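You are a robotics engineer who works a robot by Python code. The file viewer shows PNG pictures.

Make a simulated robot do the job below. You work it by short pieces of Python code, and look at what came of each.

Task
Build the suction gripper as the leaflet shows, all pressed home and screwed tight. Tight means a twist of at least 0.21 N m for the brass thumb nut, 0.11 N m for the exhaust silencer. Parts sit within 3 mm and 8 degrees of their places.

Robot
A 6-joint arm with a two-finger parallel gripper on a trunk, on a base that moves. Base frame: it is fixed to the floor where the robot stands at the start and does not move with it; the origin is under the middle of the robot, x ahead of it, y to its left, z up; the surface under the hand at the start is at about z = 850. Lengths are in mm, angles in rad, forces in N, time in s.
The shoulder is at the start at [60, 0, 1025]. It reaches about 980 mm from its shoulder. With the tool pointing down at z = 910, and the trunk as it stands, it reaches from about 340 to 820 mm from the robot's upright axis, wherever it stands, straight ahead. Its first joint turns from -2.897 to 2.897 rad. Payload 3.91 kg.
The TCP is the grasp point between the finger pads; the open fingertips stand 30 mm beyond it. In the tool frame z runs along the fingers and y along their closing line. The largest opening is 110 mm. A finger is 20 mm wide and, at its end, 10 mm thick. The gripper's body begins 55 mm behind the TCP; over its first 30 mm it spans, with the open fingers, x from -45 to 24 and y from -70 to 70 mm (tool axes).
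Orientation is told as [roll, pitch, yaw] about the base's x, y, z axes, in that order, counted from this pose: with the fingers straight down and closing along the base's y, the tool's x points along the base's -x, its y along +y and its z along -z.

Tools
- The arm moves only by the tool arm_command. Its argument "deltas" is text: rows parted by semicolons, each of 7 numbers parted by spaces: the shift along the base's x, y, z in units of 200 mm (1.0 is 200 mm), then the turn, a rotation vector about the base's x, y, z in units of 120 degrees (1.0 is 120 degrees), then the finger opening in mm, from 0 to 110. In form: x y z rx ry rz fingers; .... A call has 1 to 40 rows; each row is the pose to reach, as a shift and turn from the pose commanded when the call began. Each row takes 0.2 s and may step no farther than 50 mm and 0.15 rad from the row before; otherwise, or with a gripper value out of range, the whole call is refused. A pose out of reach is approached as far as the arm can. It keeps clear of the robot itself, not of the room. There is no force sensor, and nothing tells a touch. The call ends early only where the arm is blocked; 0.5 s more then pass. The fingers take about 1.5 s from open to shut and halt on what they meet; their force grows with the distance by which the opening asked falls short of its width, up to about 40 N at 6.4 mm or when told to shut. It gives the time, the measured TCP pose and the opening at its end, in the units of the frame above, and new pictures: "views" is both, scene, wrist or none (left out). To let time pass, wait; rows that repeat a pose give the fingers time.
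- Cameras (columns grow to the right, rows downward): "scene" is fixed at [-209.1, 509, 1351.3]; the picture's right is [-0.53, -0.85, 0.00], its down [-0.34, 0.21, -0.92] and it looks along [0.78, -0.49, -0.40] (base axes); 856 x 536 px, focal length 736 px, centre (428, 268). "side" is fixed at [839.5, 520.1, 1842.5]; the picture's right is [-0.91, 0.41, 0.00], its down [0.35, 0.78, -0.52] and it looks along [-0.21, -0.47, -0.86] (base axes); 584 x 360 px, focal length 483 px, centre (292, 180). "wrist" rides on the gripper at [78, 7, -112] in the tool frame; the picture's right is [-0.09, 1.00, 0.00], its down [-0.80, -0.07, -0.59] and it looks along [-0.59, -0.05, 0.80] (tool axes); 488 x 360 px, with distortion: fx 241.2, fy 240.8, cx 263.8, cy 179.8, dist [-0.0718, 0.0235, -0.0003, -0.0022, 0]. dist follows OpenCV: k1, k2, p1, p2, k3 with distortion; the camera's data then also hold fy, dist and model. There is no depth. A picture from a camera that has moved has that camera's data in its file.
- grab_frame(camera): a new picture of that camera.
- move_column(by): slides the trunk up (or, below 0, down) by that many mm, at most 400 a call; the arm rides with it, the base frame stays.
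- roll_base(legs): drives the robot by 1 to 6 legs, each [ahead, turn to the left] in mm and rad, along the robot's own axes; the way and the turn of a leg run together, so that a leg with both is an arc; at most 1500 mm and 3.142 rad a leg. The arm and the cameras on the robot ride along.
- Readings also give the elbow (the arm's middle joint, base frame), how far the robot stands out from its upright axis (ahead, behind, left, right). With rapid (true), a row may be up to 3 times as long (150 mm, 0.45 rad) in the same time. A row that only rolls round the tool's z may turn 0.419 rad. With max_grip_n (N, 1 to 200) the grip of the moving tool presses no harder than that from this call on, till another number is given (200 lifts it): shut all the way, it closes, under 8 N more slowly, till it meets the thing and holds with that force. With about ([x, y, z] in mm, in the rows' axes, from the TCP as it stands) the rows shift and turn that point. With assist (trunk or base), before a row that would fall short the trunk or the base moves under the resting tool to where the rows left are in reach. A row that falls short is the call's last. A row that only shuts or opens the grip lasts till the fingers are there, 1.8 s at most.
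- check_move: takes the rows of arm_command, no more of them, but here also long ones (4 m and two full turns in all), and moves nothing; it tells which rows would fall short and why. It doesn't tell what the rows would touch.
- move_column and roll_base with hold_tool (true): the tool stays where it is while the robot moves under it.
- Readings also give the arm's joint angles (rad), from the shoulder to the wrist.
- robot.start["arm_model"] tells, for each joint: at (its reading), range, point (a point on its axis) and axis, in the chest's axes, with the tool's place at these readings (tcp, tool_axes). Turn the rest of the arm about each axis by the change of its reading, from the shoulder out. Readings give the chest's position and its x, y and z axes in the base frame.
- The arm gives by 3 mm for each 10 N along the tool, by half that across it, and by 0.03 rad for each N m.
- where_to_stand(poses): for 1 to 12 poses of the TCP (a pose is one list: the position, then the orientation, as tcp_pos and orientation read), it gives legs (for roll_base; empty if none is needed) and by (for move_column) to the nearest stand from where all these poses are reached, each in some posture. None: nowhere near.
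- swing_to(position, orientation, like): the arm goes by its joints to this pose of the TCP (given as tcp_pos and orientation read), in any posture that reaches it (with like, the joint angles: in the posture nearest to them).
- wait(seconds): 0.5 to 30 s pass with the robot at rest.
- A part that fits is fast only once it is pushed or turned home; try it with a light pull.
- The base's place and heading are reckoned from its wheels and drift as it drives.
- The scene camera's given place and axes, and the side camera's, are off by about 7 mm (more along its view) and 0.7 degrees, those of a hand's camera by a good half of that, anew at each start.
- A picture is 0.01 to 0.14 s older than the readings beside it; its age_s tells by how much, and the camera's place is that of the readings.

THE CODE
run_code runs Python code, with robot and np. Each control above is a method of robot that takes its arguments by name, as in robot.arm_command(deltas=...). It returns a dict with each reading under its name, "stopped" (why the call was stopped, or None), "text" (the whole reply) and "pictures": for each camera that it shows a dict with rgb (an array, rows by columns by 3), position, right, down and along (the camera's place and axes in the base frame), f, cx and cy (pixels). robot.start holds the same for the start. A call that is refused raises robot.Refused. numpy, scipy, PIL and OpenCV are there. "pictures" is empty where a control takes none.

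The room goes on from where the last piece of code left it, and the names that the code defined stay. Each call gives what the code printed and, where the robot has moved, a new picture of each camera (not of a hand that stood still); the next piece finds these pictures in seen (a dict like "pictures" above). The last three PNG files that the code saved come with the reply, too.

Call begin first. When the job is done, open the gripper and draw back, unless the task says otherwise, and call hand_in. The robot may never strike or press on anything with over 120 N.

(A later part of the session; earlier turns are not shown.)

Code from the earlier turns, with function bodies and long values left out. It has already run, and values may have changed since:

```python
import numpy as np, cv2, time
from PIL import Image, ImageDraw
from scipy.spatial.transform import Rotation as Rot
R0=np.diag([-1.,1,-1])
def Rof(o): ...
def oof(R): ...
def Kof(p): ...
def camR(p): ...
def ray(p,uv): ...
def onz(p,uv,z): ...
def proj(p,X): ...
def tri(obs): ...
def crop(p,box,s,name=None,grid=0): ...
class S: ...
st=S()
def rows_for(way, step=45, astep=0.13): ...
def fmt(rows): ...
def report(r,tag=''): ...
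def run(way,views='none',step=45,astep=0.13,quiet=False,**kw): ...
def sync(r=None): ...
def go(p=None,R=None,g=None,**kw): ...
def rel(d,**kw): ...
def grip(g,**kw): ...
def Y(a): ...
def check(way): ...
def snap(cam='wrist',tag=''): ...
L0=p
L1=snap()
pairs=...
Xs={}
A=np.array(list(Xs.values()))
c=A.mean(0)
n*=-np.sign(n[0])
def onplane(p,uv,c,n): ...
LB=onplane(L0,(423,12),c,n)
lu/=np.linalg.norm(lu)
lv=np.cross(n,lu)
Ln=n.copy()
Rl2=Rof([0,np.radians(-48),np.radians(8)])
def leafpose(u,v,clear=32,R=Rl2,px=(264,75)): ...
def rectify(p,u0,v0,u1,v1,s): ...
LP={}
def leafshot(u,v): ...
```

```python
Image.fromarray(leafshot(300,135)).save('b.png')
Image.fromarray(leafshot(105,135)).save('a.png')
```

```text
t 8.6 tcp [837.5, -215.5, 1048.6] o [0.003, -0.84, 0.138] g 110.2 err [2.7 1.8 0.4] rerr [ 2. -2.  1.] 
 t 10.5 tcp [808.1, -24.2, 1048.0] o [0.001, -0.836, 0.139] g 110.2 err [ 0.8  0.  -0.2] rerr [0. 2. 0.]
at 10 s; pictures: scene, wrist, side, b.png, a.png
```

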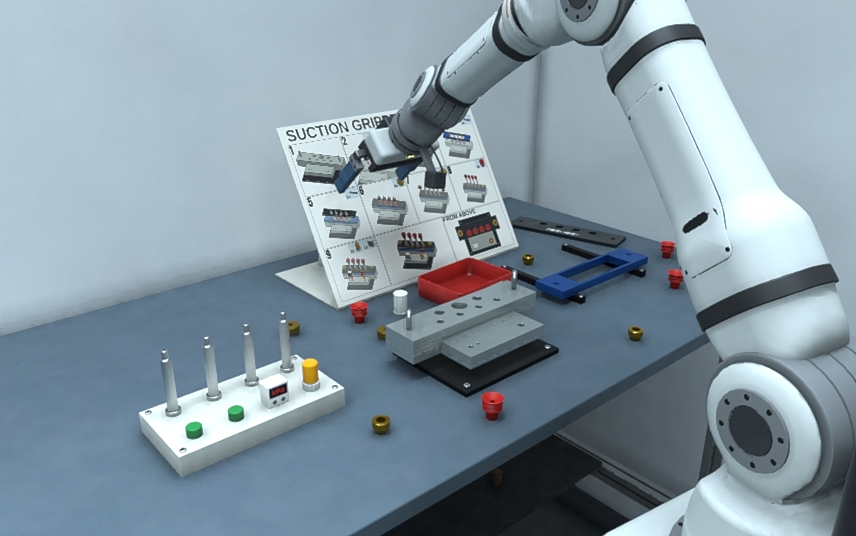

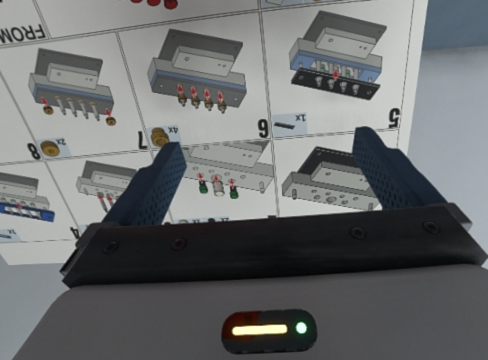

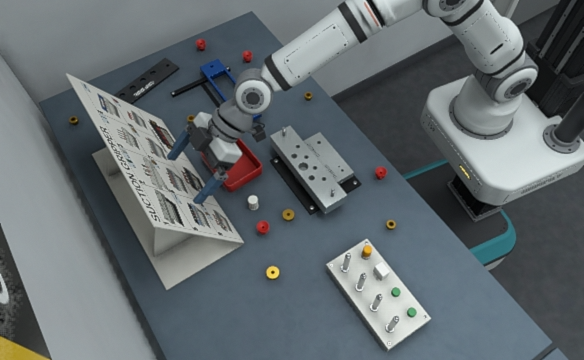

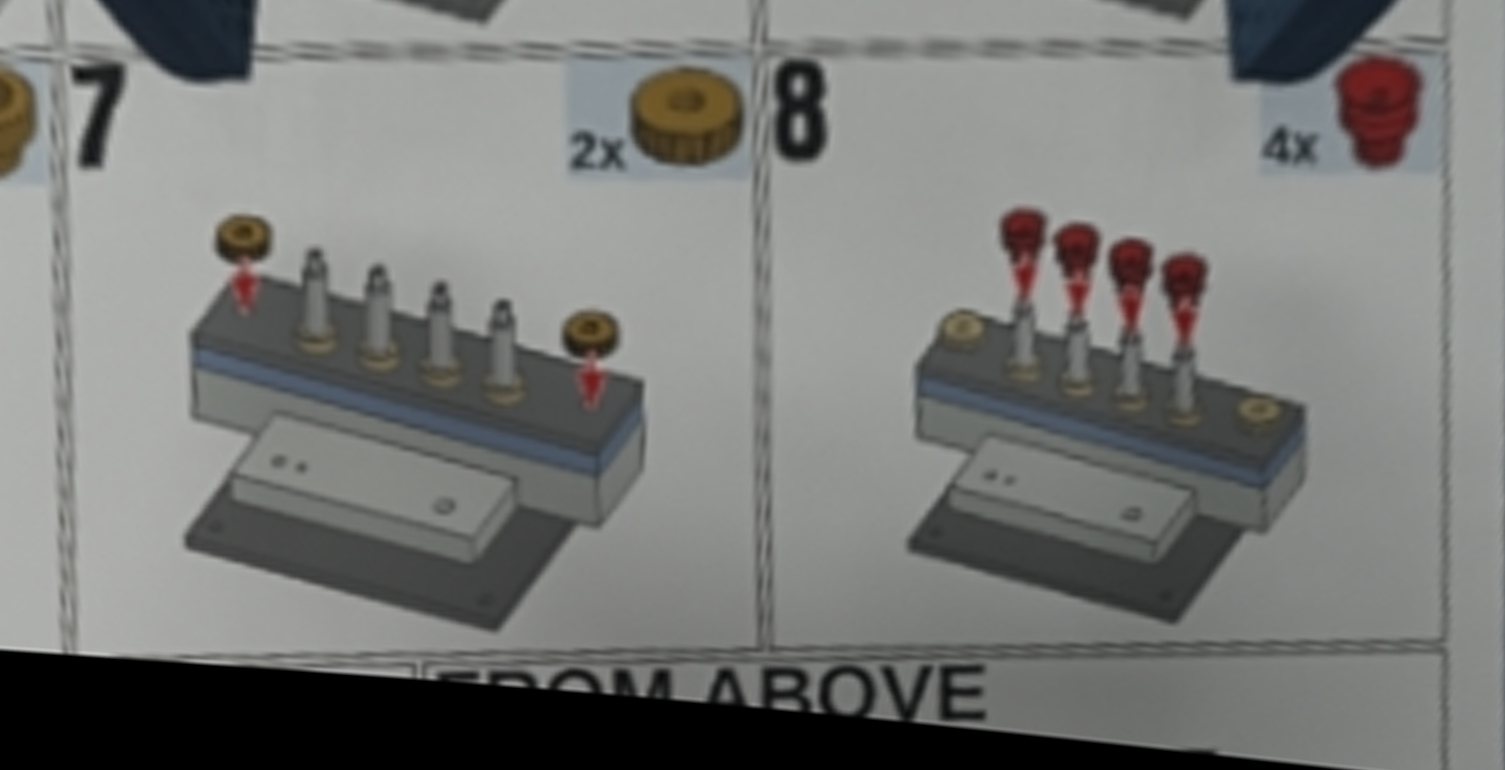

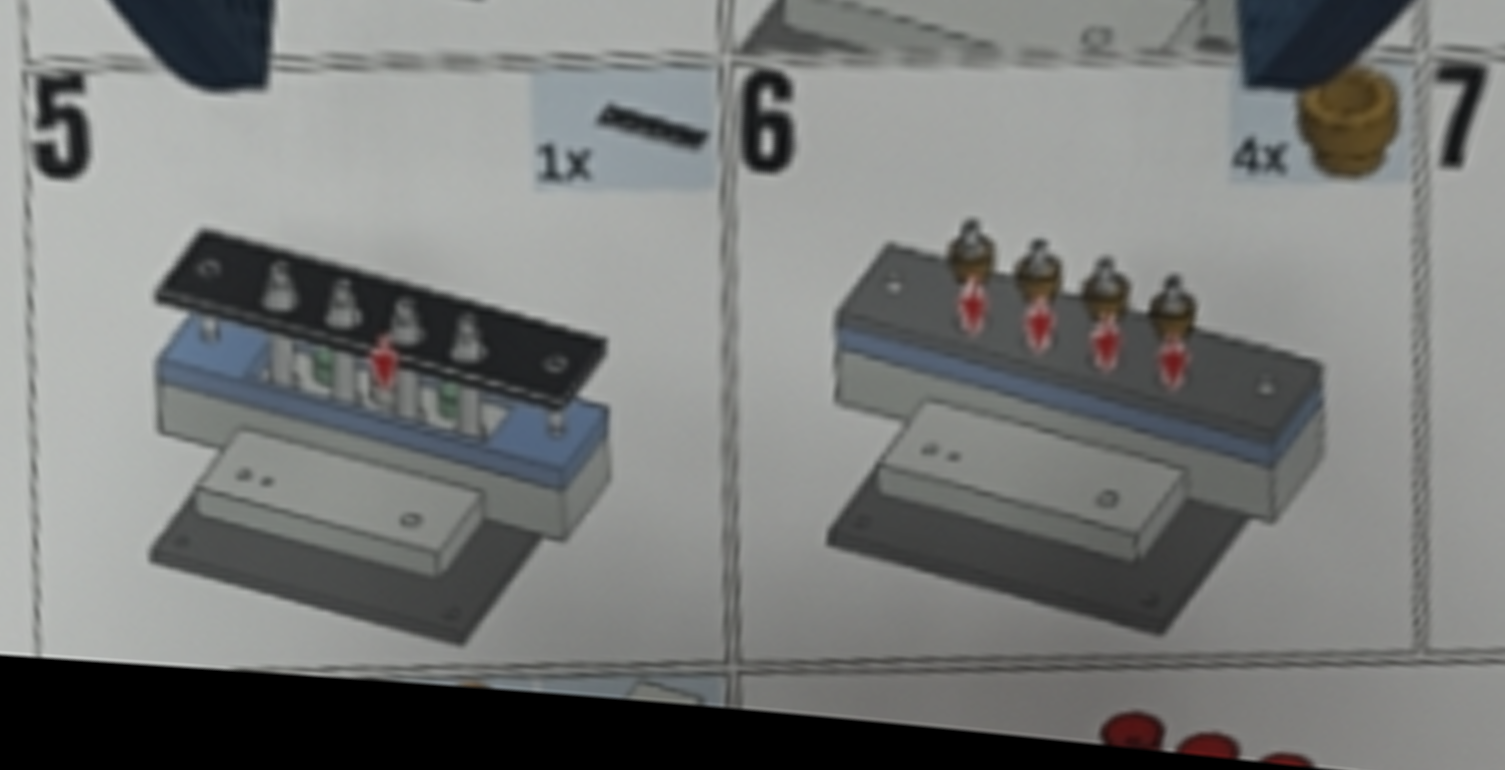

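```python
Image.fromarray(leafshot(105,55)).save('a.png')
Image.fromarray(leafshot(200,55)).save('b.png')
Image.fromarray(leafshot(300,55)).save('c.png')
```

```text
t 11.6 tcp [767.2, -32.4, 979.5] o [0.003, -0.836, 0.139] g 110.2 err [ 1.3 -2.3 -0.5] rerr [2. 2. 2.] 
 t 12.8 tcp [779.1, -123.6, 980.0] o [0.004, -0.836, 0.138] g 110.2 err [-0.2  0.6  0. ] rerr [2. 2. 1.] 
 t 14.1 tcp [791.5, -221.3, 978.7] o [0.004, -0.836, 0.14] g 110.2 err [-1.9  1.9 -1.3] rerr [2. 2. 3.]
at 14 s; pictures: scene, wrist, side, a.png, b.png, c.png
```

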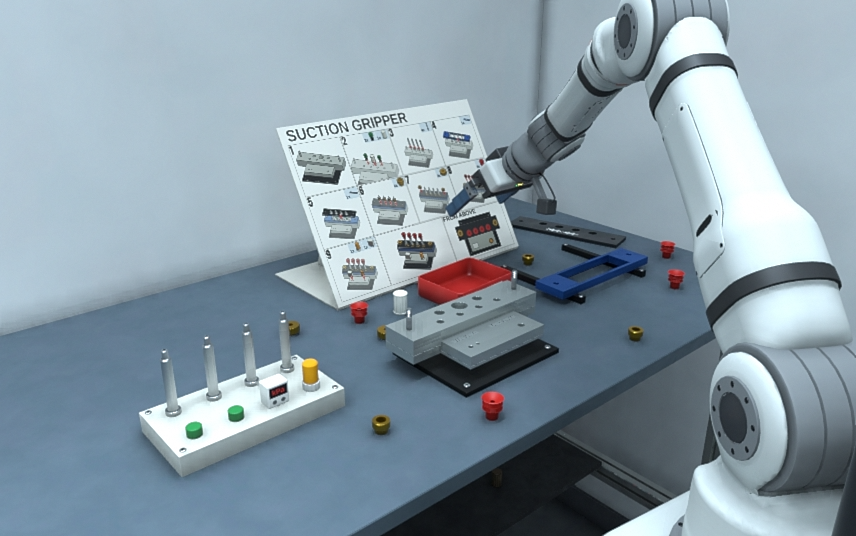

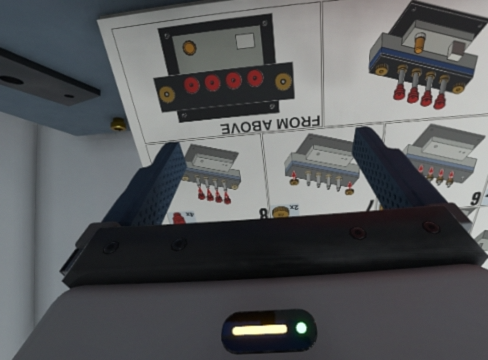

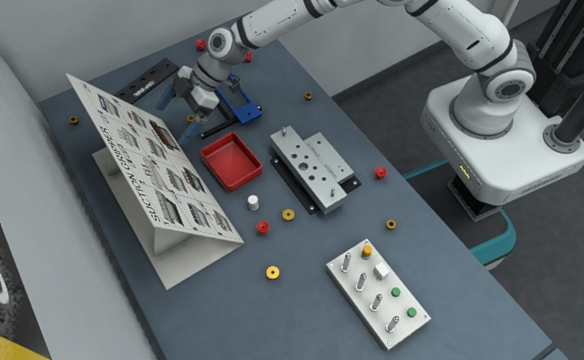

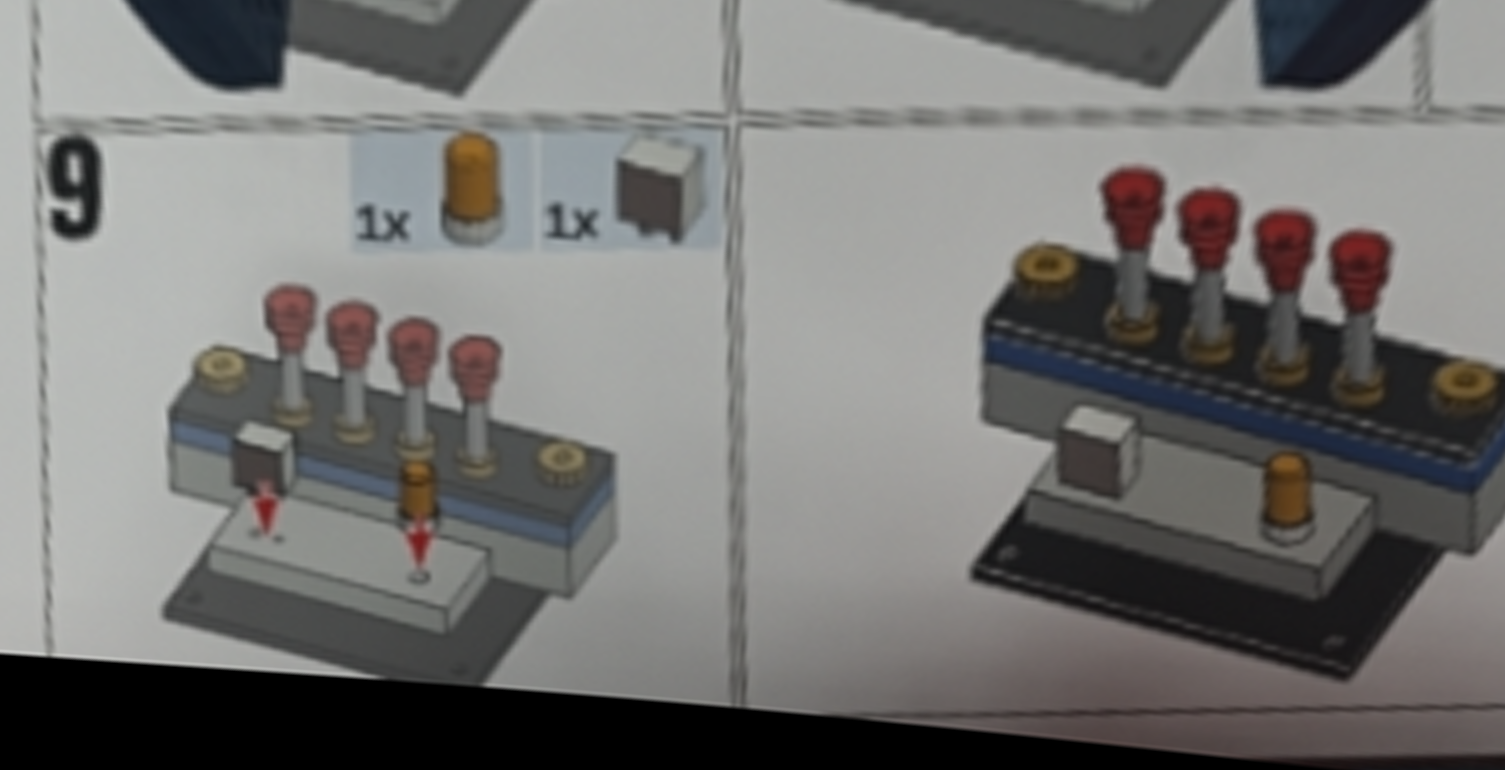

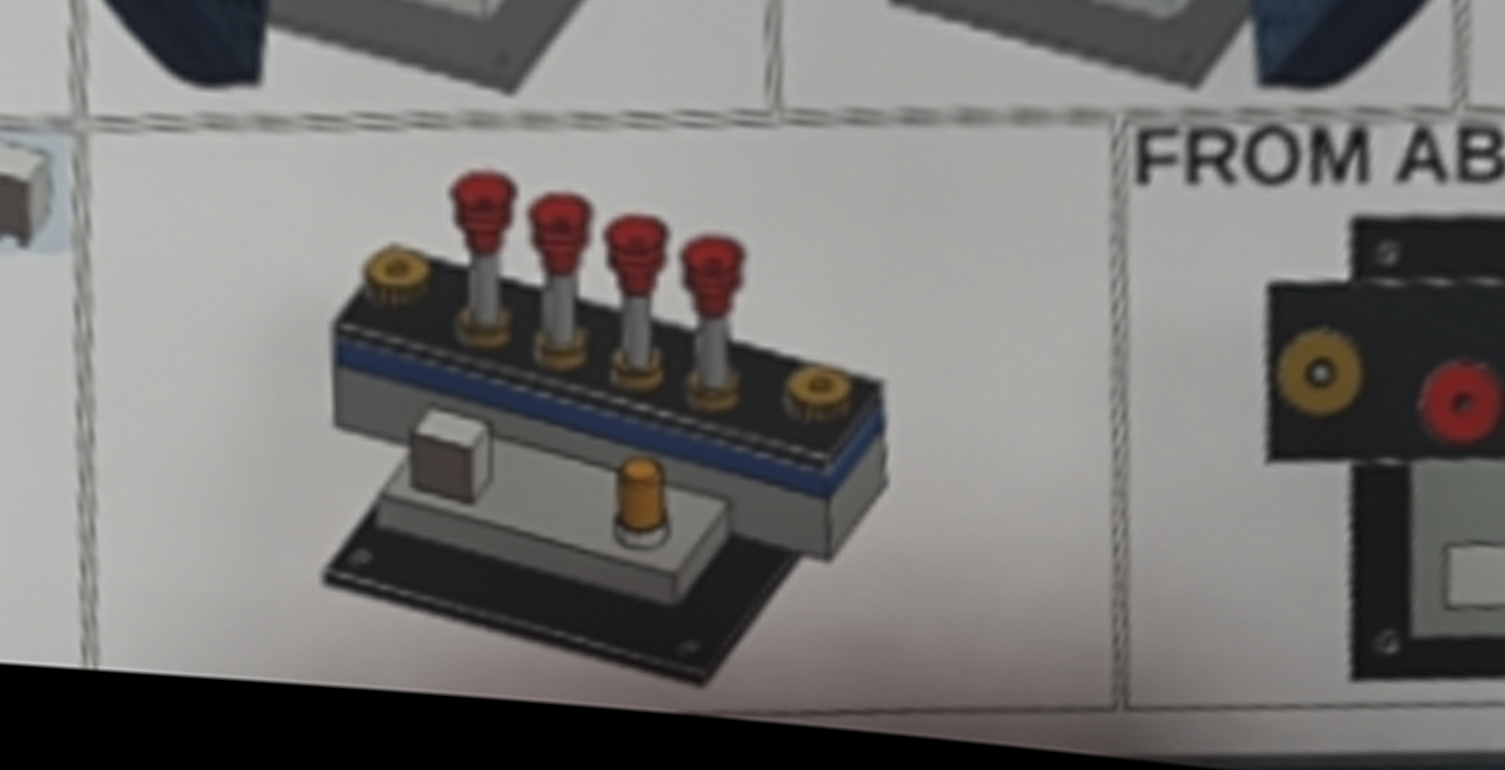

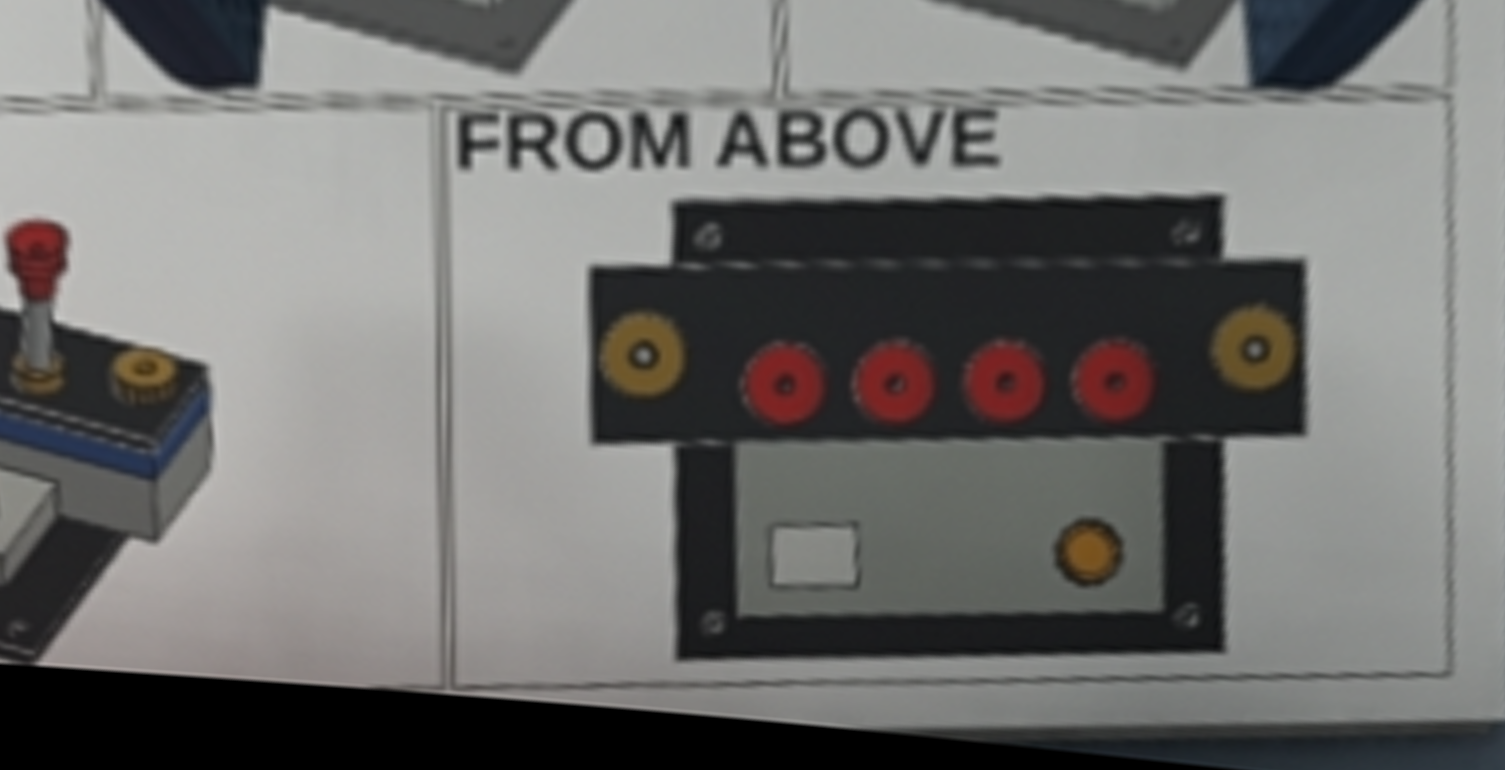

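```python
import datetime; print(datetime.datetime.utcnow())
go(st.p+Ln*70)
r=go([560,-30,1010],Y(9))
p=snap(); crop(p,(100,0,420,220),4.5,'a.png',20)
print(r['text'])
for i in range(3):
    r=robot.wait(seconds=0.5); print(r['tcp_pos'],r['orientation'],r['joint angles'],r['chest position'])
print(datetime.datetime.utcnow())
```

```text
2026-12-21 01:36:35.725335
 t 15.1 tcp [735.3, -231.8, 1014.7] o [0.002, -0.836, 0.138] g 110.2 err [ 1.  -0.2 -1.9] rerr [ 1.  2. -0.] 
 t 17.1 tcp [560.0, -29.5, 1009.4] o [-0.004, 0.0, 0.156] g 110.2 err [ 0.   0.5 -0.6] rerr [-4. -1. -1.] 
t: 17.1
tcp_pos: [560.0, -29.5, 1009.4]
orientation: [-0.004, 0.0, 0.156]
grip_width: 110.2
joint angles: [0.059, 0.344, 0.0, 1.815, -0.002, 0.981, -0.215]
elbow: [229.9, -9.2, 1390.6]
joints allow a turn about the tool's z of: [3.142, -2.793]
trunk travel left (down, up): [-450.0, 160.0]
robot x, y, heading: [0.8, -1.2, 0.001]
stands out: [606.0, 260.0, 263.0, 263.0]
chest position: [-0.1, -0.2, 1024.4]
chest axes: [[1.0, 0.0, -0.0001], [0.0, 1.0, 0.0], [0.0001, 0.0, 1.0]]
[560.2, -29.4, 1009.4] [-0.002, 0.0, 0.157] [0.059, 0.346, 0.0, 1.813, 0.0, 0.983, -0.216] [-0.1, -0.2, 1024.4]
[560.3, -29.4, 1009.3] [-0.002, 0.0, 0.157] [0.059, 0.346, 0.0, 1.813, 0.0, 0.983, -0.216] [-0.1, -0.2, 1024.4]
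[560.3, -29.4, 1009.4] [-0.002, 0.0, 0.157] [0.059, 0.346, 0.0, 1.813, 0.0, 0.983, -0.216] [-0.1, -0.2, 1024.4]
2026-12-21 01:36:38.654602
at 19 s; pictures: scene, wrist, side, a.png
```

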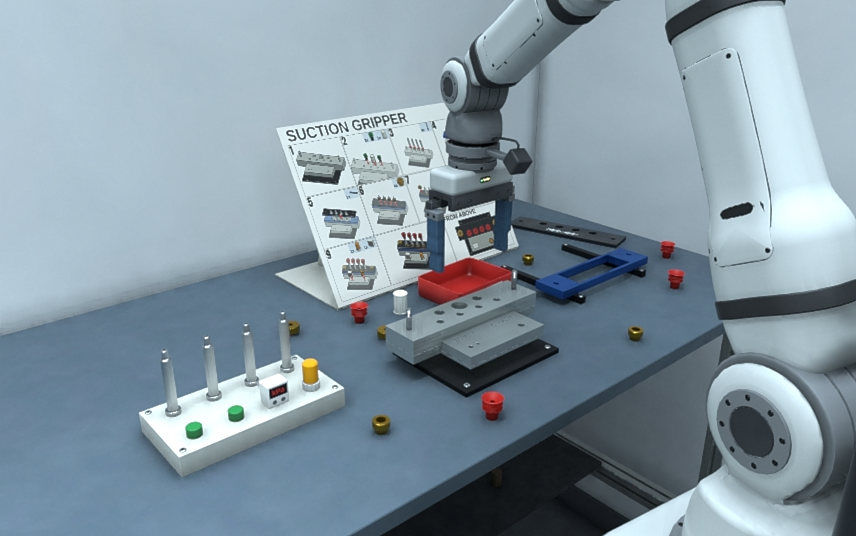

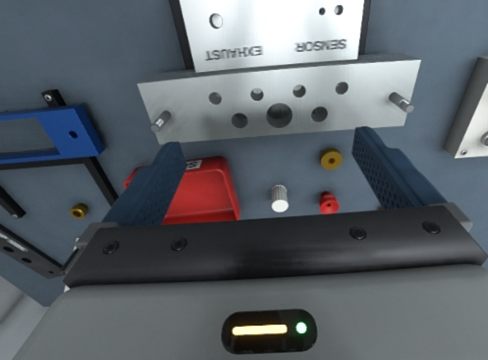

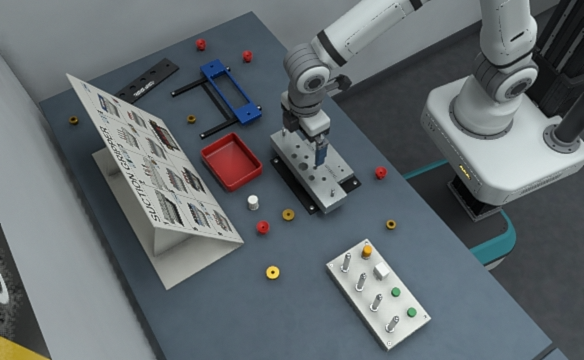

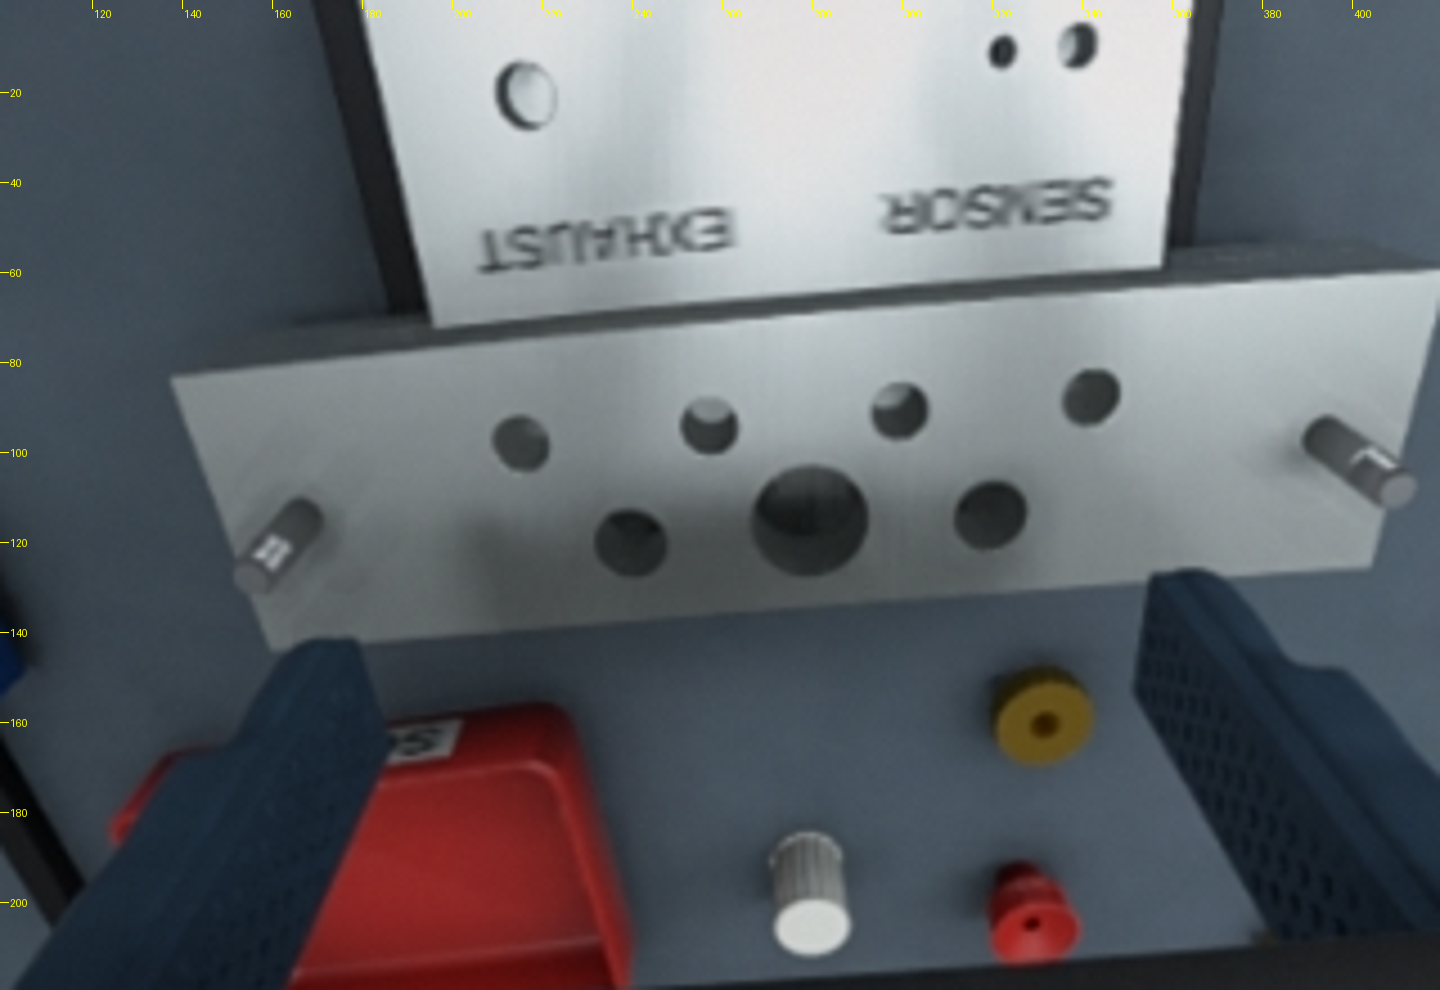

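```python
def settle(s=0.5):
    st.last=robot.wait(seconds=s); return st.last
def shot(tag='',n=2,cam='wrist',w=0.5):
    if w: settle(w)
    ps=[snap(cam,tag) for i in range(n)]
    p=ps[-1]
    if n>1:
        p['rgb']=np.round(np.mean([q['rgb'] for q in ps],0)).astype(np.uint8)
        for q in ps[:-1]: q['rgb']=None
    p['q']=st.last['joint angles']
    return p
CAL=[shot('cal')]
M0=np.array([552,-28,900.])
def viewpose(T,yaw,h,back=20,side=0,pitch=0):
    R=Y(yaw)@Rot.from_euler('y',pitch,degrees=True).as_matrix()@R0 if False else Rof([0,np.radians(pitch),np.radians(yaw)])
    return np.array(T,float)-R[:,2]*h+R[:,0]*back+R[:,1]*side,R
for yaw,h,back,side in [(9,80,20,0),(9,160,30,20),(50,90,10,0),(99,90,20,0),(140,90,10,0),(99,150,20,20),(9,85,0,30),(-40,90,10,0),(-81,90,20,0),(-125,90,10,0),(-81,150,20,-20),(9,85,35,-30)]:
    t,R=viewpose(M0,yaw,h,back,side)
    if abs(Rot.from_matrix(R@st.R.T).magnitude())>2.5: print('big')
    go(t,R); CAL.append(shot('cal'))
def sheet(ps,name,cols=3,box=(0,0,488,230),s=1):
    ims=[np.array(crop(p,box,s)) for p in ps]
    while len(ims)%cols: ims.append(np.zeros_like(ims[0]))
    Image.fromarray(np.vstack([np.hstack(ims[i:i+cols]) for i in range(0,len(ims),cols)])).save(name)
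sheet(CAL,'a.png')
for p in CAL[:3]:
    print(p['Rt'].T@(p['position']-p['tcp']), (camR(p)@p['Rt']).round(4).tolist())
```

```text
t 19.8 tcp [531.6, -31.5, 978.0] o [-0.002, -0.001, 0.157] g 110.2 err [-0.6 -0.4 -2. ] rerr [-2. -1. -0.] 
 t 21.1 tcp [518.4, -12.5, 1057.9] o [-0.004, -0.001, 0.157] g 110.2 err [-0.8  0.4 -2.1] rerr [-4. -2. -0.] 
 t 23.2 tcp [545.4, -36.3, 990.8] o [0.001, 0.001, 0.874] g 110.2 err [-0.2 -0.6  0.8] rerr [-0.  1.  1.] 
 t 25.4 tcp [555.9, -48.8, 989.5] o [0.003, -0.001, 1.731] g 110.2 err [ 0.8 -1.  -0.5] rerr [1. 3. 3.] 
 t 27.6 tcp [559.6, -35.1, 989.6] o [-0.004, -0.002, 2.445] g 110.2 err [-0.1 -0.7 -0.4] rerr [ 4. -1.  2.] 
 t 29.6 tcp [533.1, -50.7, 1049.7] o [-0.001, 0.0, 1.727] g 110.2 err [-2.3  0.2 -0.3] rerr [ 0. -1. -1.] 
 t 33.0 tcp [549.4, 1.0, 984.4] o [-0.002, 0.0, 0.152] g 110.2 err [ 2.1 -0.6 -0.6] rerr [-2. -0. -5.] 
 t 35.2 tcp [544.5, -21.9, 989.1] o [-0.002, 0.004, -0.697] g 110.2 err [ 0.2 -0.3 -0.9] rerr [1. 4. 1.] 
 t 37.3 tcp [548.5, -7.8, 988.3] o [-0.003, -0.004, -1.417] g 110.2 err [-0.4  0.4 -1.7] rerr [-4.  2. -3.] 
 t 39.5 tcp [558.5, -19.1, 990.0] o [-0.004, -0.003, -2.181] g 110.2 err [0.8 0.7 0. ] rerr [-0.  5.  1.] 
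 t 41.6 tcp [530.2, -11.5, 1050.0] o [-0.002, 0.002, -1.41] g 110.2 err [ 1.1 -0.1  0. ] rerr [2. 2. 4.] 
 t 45.1 tcp [522.2, -63.4, 984.6] o [0.0, 0.002, 0.158] g 110.2 err [ 0.1 -0.3 -0.4] rerr [-0.  2.  1.] 
[  79.26    6.25 -112.21] [[-0.0881, 0.9961, -0.0023], [-0.7996, -0.0721, -0.5962], [-0.594, -0.0507, 0.8028]]
[  78.94    7.01 -111.31] [[-0.0877, 0.9961, -0.0026], [-0.8, -0.072, -0.5957], [-0.5936, -0.0502, 0.8032]]
[  78.18    8.   -112.12] [[-0.0889, 0.996, -0.0027], [-0.7993, -0.073, -0.5964], [-0.5943, -0.0509, 0.8026]]
at 46 s; pictures: scene, wrist, side, a.png
```

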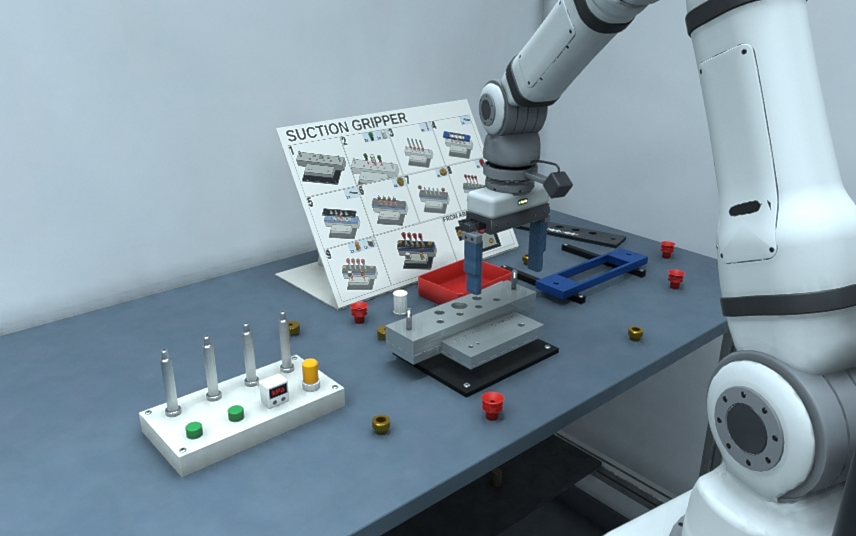

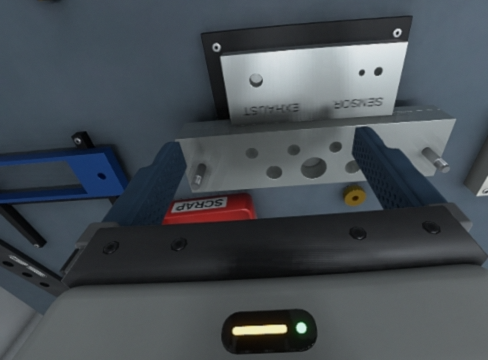

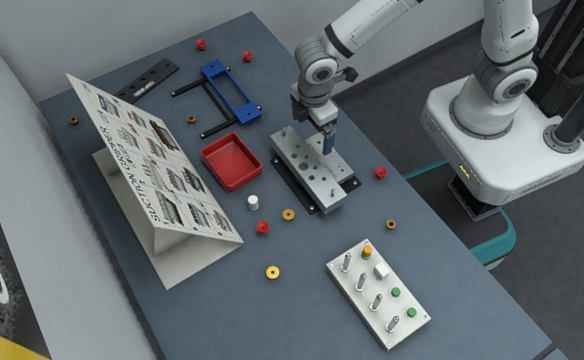

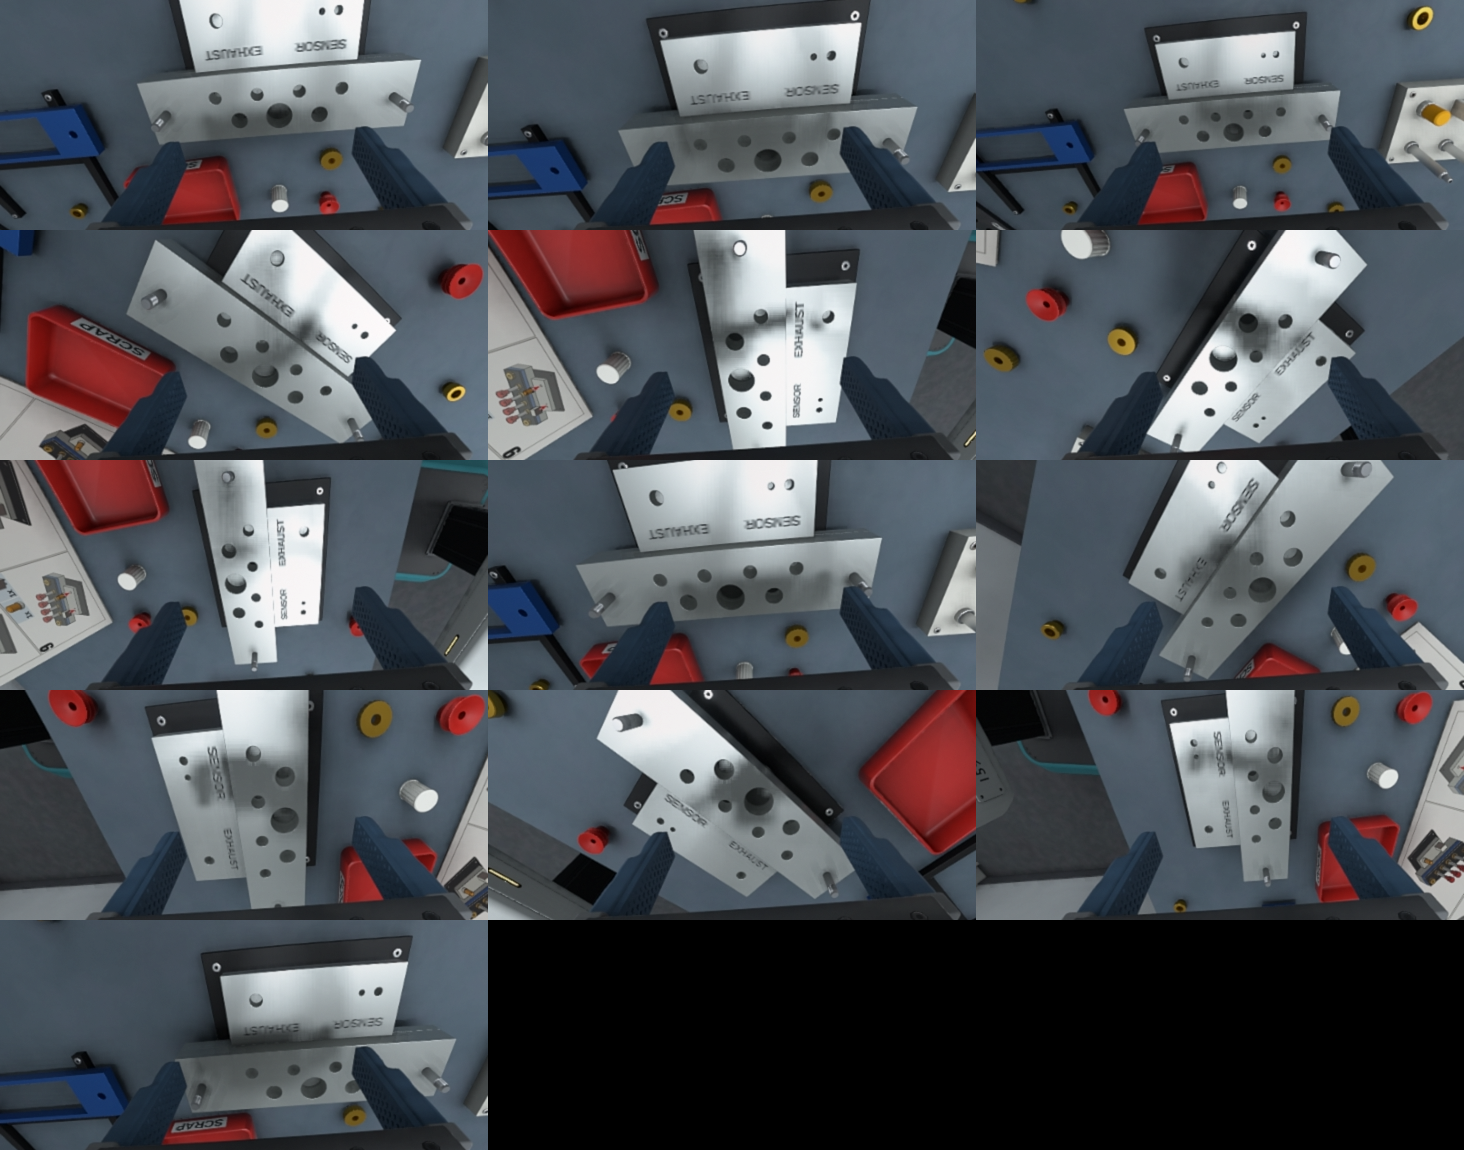

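```python
src3 = r'''
from scipy.optimize import least_squares
from scipy.ndimage import map_coordinates, gaussian_filter
def sample(p,X,ch=None):
    uv=proj(p,X.reshape(-1,3)); im=p['rgb'].astype(float)
    if ch is None: im=im.mean(2)
    elif callable(ch): im=ch(im)
    else: im=im[...,ch]
    return map_coordinates(im,[uv[:,1],uv[:,0]],order=3,mode='nearest').reshape(X.shape[:-1]),uv.reshape(X.shape[:-1]+(2,))
def topview(p,C,half,s,yaw=0):
    # picture of the plane z=C[2]; up = +x (turned by yaw), left = +y
    hx,hy=(half,half) if np.isscalar(half) else half
    a=np.radians(yaw);ex=np.array([np.cos(a),np.sin(a),0]);ey=np.array([-np.sin(a),np.cos(a),0])
    B,A=np.meshgrid(np.arange(hy,-hy-1e-9,-1/s),np.arange(hx,-hx-1e-9,-1/s))
    X=np.array(C,float)+A[...,None]*ex+B[...,None]*ey
    uv=proj(p,X.reshape(-1,3)).reshape(A.shape+(2,)).astype(np.float32)
    return cv2.remap(p['rgb'],uv[...,0],uv[...,1],cv2.INTER_CUBIC)
def fitcircle(p,C,r,search=2.5,sign=1,ch=None,fixr=False,ang=None,it=2,minw=3):
    # sign=+1: brighter outside
    C=np.array(C,float).copy()
    th=np.linspace(0,2*np.pi,48,endpoint=False) if ang is None else np.radians(np.linspace(ang[0],ang[1],40))
    D=np.c_[np.cos(th),np.sin(th),0*th]
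    for k in range(it):
        s=search if k==0 else min(search,1.2)
        rr=np.arange(max(0.3,r-s),r+s+1e-9,0.05)
        X=C+D[:,None,:]*rr[None,:,None]
        I,uv=sample(p,X,ch)
        G=np.gradient(gaussian_filter(I,(0.5,4),mode='nearest'),axis=1)/0.05
        G=np.abs(G) if sign==0 else G*sign
        j=G.argmax(1);w=G.max(1);ok=(j>1)&(j<len(rr)-2)&(w>minw)&(uv[:,:,1].min(1)>1)
        if ok.sum()<10: return None
        E=(C+D*rr[j][:,None])[ok,:2]
        f=lambda x:np.linalg.norm(E-x[:2],axis=1)-(r if fixr else x[2])
        o=least_squares(f,[C[0],C[1],r],loss='cauchy',f_scale=0.15)
        C[:2]=o.x[:2]; r=r if fixr else o.x[2]
    res=f(o.x)
    return dict(C=C,r=r,inl=float((np.abs(res)<0.3).sum()/len(th)),uv=proj(p,C),med=float(np.median(np.abs(res))))
'''
open('h3.py','w').write(src3); exec(src3)
a=CAL[0]; b=CAL[4]
print(tri([(a,(279.5,115)),(b,(741-488,380-230))]))
print(tri([(a,(215,97.5)),(b,(760-488,316-230))]))
print(tri([(a,(216,20.5)),(b,(828-488,316-230))]))
print(tri([(a,(279.5,115)),(CAL[9],(284,819-690))]))
print(tri([(a,(279.5,115)),(CAL[2],(1233-976,131))]))
```

```text
(array([564.39, -15.32, 904.27]), [0.99, 0.99])
(array([551.85, -74.92, 904.69]), [0.85, 0.85])
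(array([492.33, -74.81, 887.47]), [1.32, 1.32])
(array([564.83, -15.6 , 908.5 ]), [1.25, 1.25])
(array([561.79, -15.85, 911.79]), [0.65, 0.65])
at 46 s; pictures: none, as the robot has not moved
```

```python
px0={'S4':(215,97.5),'S3':(257,94),'S2':(299,90.5),'S1':(341.7,87.4),'G2':(239.6,120),'F':(279.5,115),'G1':(319.5,113.6)}
H={k:onz(a,v,906) for k,v in px0.items()}
H['EX']=onz(a,(216,20.5),889);H['P2']=onz(a,(322,11),889);H['P1']=onz(a,(339,9.5),889)
HR={'S1':4.5,'S2':4.5,'S3':4.5,'S4':4.5,'G1':6.3,'G2':6.3,'F':10,'EX':4.5,'P1':2.7,'P2':2}
for k in H:
    f=fitcircle(a,H[k],HR[k],search=1.8); print(k,H[k],f and (f['C'],round(f['r'],2),f['inl']))
ims=[topview(p,[535,-18,906],(60,70),2.5,9) for p in CAL[:12]]
Image.fromarray(np.vstack([np.hstack(ims[i:i+4]) for i in (0,4,8)])).save('a.png')
```

```text
S4 [552.09 -74.15 906.  ] (array([552.55, -74.38, 906.  ]), np.float64(5.63), 1.0)
S3 [546.52 -36.81 906.  ] (array([546.56, -37.15, 906.  ]), np.float64(5.71), 1.0)
S2 [540.73  -0.07 906.  ] (array([540.87,  -0.21, 906.  ]), np.float64(5.63), 1.0)
S1 [534.97  37.15 906.  ] (array([535.2 ,  36.91, 906.  ]), np.float64(5.51), 1.0)
G2 [572.11 -51.92 906.  ] (array([572.4 , -52.36, 906.  ]), np.float64(7.57), 1.0)
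F [564.58 -14.87 906.  ] (array([564.91, -15.33, 906.  ]), np.float64(12.04), 1.0)
G1 [560.39  22.25 906.  ] (array([560.86,  21.87, 906.  ]), np.float64(7.54), 1.0)
EX [493.2  -73.64 889.  ] (array([493.31, -73.77, 889.  ]), np.float64(5.61), 1.0)
P2 [480.27  12.04 889.  ] (array([480.25,  11.71, 889.  ]), np.float64(2.46), 1.0)
P1 [478.05  25.61 889.  ] (array([478.14,  24.96, 889.  ]), np.float64(3.53), 1.0)
at 46 s; pictures: a.png
```

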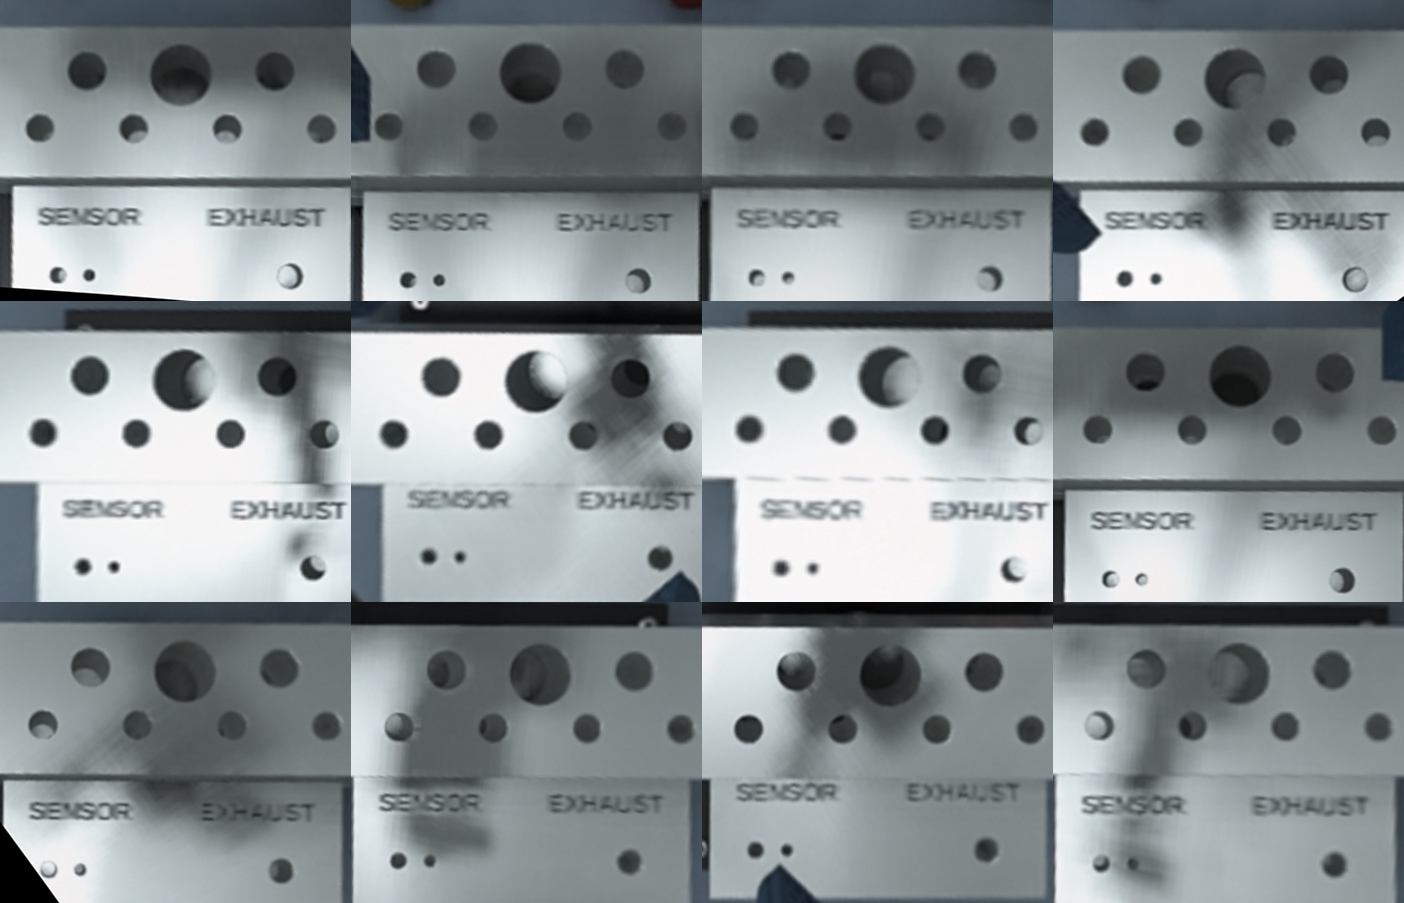

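```python
for k in H:
    f=fitcircle(a,H[k],HR[k],search=1.8); H[k]=f['C'];HR[k]=f['r']
def coarse(p,keys,HH,rng=6,stp=0.75):
    th=np.linspace(0,2*np.pi,16,endpoint=False);D=np.c_[np.cos(th),np.sin(th),0*th]
    g=np.arange(-rng,rng+.01,stp);O=np.array([(x,y,0) for x in g for y in g]);sc_=np.zeros(len(O))
    for k in keys:
        I1,_=sample(p,HH[k]+O[:,None,:]+D*(HR[k]+0.9));I0,_=sample(p,HH[k]+O[:,None,:]+D*(HR[k]-0.9))
        sc_+=np.clip(np.log((I1+5)/(I0+5)),-.3,.3).mean(1)
    return O[sc_.argmax()]
def holes_obs(p,HH,groups=(['S1','S2','S3','S4','G1','F','G2'],['EX','P1','P2']),rng=6):
    out={}
    for G in groups:
        o=coarse(p,G,HH,rng)
        for k in G:
            f=fitcircle(p,HH[k]+o,HR[k],search=1.3,minw=2)
            if f and f['inl']>0.7 and abs(f['r']-HR[k])<0.45: out[k]=f['uv']
    return out
OBS=[holes_obs(p,H) for p in CAL]
print([len(o) for o in OBS])
camt0=np.mean([p['Rt'].T@(p['position']-p['tcp']) for p in CAL],0)
camR0=Rot.from_matrix([ (camR(p)@p['Rt']).T for p in CAL]).mean().as_matrix()  # cam->tool
print(camt0,camR0)
def toolpose(p,mode):
    if mode=='tcp': return p['tcp'],p['Rt']
    Rt=camR(p).T@camR0.T
    return p['position']-Rt@camt0,Rt
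def mk(p,x,mode,intr=None):
    t,Rt=toolpose(p,mode); Rc=Rt@Rot.from_rotvec(x[3:6]).as_matrix()@camR0
    q=dict(p);q['position']=t+Rt@(camt0+x[:3]);q['right'],q['down'],q['along']=Rc.T
    if intr is not None:
        q['f']=p['f']+intr[0];q['fy']=p['fy']+intr[0];q['cx']=p['cx']+intr[1];q['cy']=p['cy']+intr[2]
    return q
keys=list(H)
def BA(mode,intr=False):
    def f(x):
        X=x[9:].reshape(-1,3);res=[]
        for p,o in zip(CAL,OBS):
            q=mk(p,x,mode,x[6:9] if intr else None)
            idx=[keys.index(k) for k in o]
            res.append((proj(q,X[idx])-np.array(list(o.values()))).ravel())
        return np.r_[np.concatenate(res),x[6:9]*0.01,x[2]*0.05]
    o=least_squares(f,np.r_[np.zeros(9),np.array([H[k] for k in keys]).ravel()],x_scale=np.r_[1,1,1,.005,.005,.005,np.ones(3+3*len(keys))])
    print(mode,intr,'rms',np.sqrt(np.mean(o.fun**2)),o.x[:3],o.x[3:6]*1000,o.x[6:9]); return o
o1=BA('tcp');o2=BA('cam');o3=BA('cam',True)
print(dict(zip(keys,o2.x[9:].reshape(-1,3))))
```

```text
[10, 10, 10, 10, 10, 10, 9, 10, 10, 9, 9, 9, 9]
[  78.49    6.71 -111.94] [[-0.09 -0.8  -0.59]
 [ 1.   -0.07 -0.05]
 [-0.   -0.59  0.8 ]]
tcp False rms 0.5286885713729781 [ -1.48  -2.88 -12.91] [-9.8  -8.74  7.03] [-0.  0.  0.]
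cam False rms 0.6154381956728909 [ -2.46  -3.36 -28.69] [ -3.72   0.23 -10.55] [-0. -0. -0.]
cam True rms 0.6046950937255764 [ -3.84  -3.33 -25.64] [-10.19  10.15 -14.01] [-4.01  1.76 -3.87]
{'S4': array([553.03, -74.77, 941.6 ]), 'S3': array([547.14, -38.87, 941.52]), 'S2': array([541.31,  -3.06, 941.5 ]), 'S1': array([535.42,  32.92, 941.45]), 'G2': array([571.93, -53.2 , 941.63]), 'F': array([564.7 , -17.66, 941.35]), 'G1': array([560.31,  18.47, 941.38]), 'EX': array([495.81, -75.03, 925.04]), 'P2': array([482.24,   7.71, 925.37]), 'P1': array([480.16,  20.64, 925.1 ])}
at 46 s; pictures: none, as the robot has not moved
```

```python
cmds=[(np.array([560,-30,1010.]),Y(9))]+[viewpose(M0,*v) for v in [(9,80,20,0),(9,160,30,20),(50,90,10,0),(99,90,20,0),(140,90,10,0),(99,150,20,20),(9,85,0,30),(-40,90,10,0),(-81,90,20,0),(-125,90,10,0),(-81,150,20,-20),(9,85,35,-30)]]
for p,cm in zip(CAL,cmds): p['cmd']=cm
_shot=shot
def shot(*a,**k):
    p=_shot(*a,**k); p['cmd']=(st.p.copy(),st.R.copy()); return p
M0=np.array([545,-20,908.])
for (ro,pi,ya),h,back,side in [((0,25,9),90,5,0),((0,-20,9),100,0,0),((22,5,9),110,0,0),((-22,5,9),110,0,0),((0,25,70),90,5,0),((0,25,-60),90,5,0),((0,0,9),80,0,0),((0,0,9),220,20,0)]:
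    R=Rof(np.radians([ro,pi,ya])); t=M0-R[:,2]*h+R[:,0]*back+R[:,1]*side
    go(t,R); CAL.append(shot('cal'))
OBS=[holes_obs(p,H) for p in CAL]
print([len(o) for o in OBS])
o1=BA('tcp');o2=BA('cam');o3=BA('cam',True)
print(dict(zip(keys,o2.x[9:].reshape(-1,3))))
```

```text
t 46.8 tcp [578.1, -16.0, 990.1] o [-0.003, 0.439, 0.154] g 110.2 err [ 0.  -1.2 -1.6] rerr [-3.  2. -2.] 
 t 49.1 tcp [512.1, -25.0, 1001.3] o [0.0, -0.349, 0.156] g 110.2 err [ 0.9  0.4 -0.7] rerr [-0.  0. -1.] 
 t 51.0 tcp [558.9, -58.1, 1010.2] o [0.384, 0.091, 0.157] g 110.2 err [-1.3  1.2  0.6] rerr [-1.  4. -0.] 
 t 53.2 tcp [545.0, 22.2, 1010.1] o [-0.388, 0.089, 0.155] g 110.2 err [-2.3  0.1  0.5] rerr [-4.  1. -2.] 
 t 55.8 tcp [556.4, 11.5, 990.6] o [0.004, 0.436, 1.228] g 110.2 err [-0.1  0.  -1.1] rerr [2. 3. 5.] 
 t 60.3 tcp [561.9, -48.6, 988.5] o [0.001, 0.44, -1.044] g 110.2 err [ 0.1  0.4 -3.2] rerr [4. 1. 3.] 
 t 63.2 tcp [545.9, -18.7, 987.0] o [-0.001, 0.004, 0.157] g 110.2 err [ 0.9  1.3 -1. ] rerr [-2.  4. -0.] 
 t 64.9 tcp [528.5, -25.0, 1127.9] o [-0.001, 0.002, 0.155] g 110.2 err [ 3.3 -1.9 -0.1] rerr [-1.  2. -2.] 
[10, 10, 10, 10, 10, 10, 9, 10, 10, 9, 9, 9, 9, 10, 10, 10, 10, 10, 10, 10, 10]
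tcp False rms 0.6067688807847526 [-1.22 -2.79  3.37] [ -9.05 -10.1    5.82] [-0.  0.  0.]
cam False rms 0.7573126177607044 [-1.4  -3.97  2.2 ] [ -5.14  -4.08 -14.29] [-0. -0.  0.]
cam True rms 0.7550250071359815 [-1.95 -3.99  4.31] [ -5.13   1.87 -14.35] [-2.09 -0.11 -2.38]
{'S4': array([553.23, -74.82, 910.85]), 'S3': array([547.24, -38.9 , 910.68]), 'S2': array([541.26,  -3.09, 910.63]), 'S1': array([535.19,  32.86, 910.55]), 'G2': array([572.09, -53.17, 910.84]), 'F': array([564.66, -17.63, 910.59]), 'G1': array([560.16,  18.5 , 910.57]), 'EX': array([495.97, -75.16, 894.48]), 'P2': array([482.05,   7.48, 894.79]), 'P1': array([479.91,  20.42, 894.59])}
at 65 s; pictures: scene, wrist, side
```

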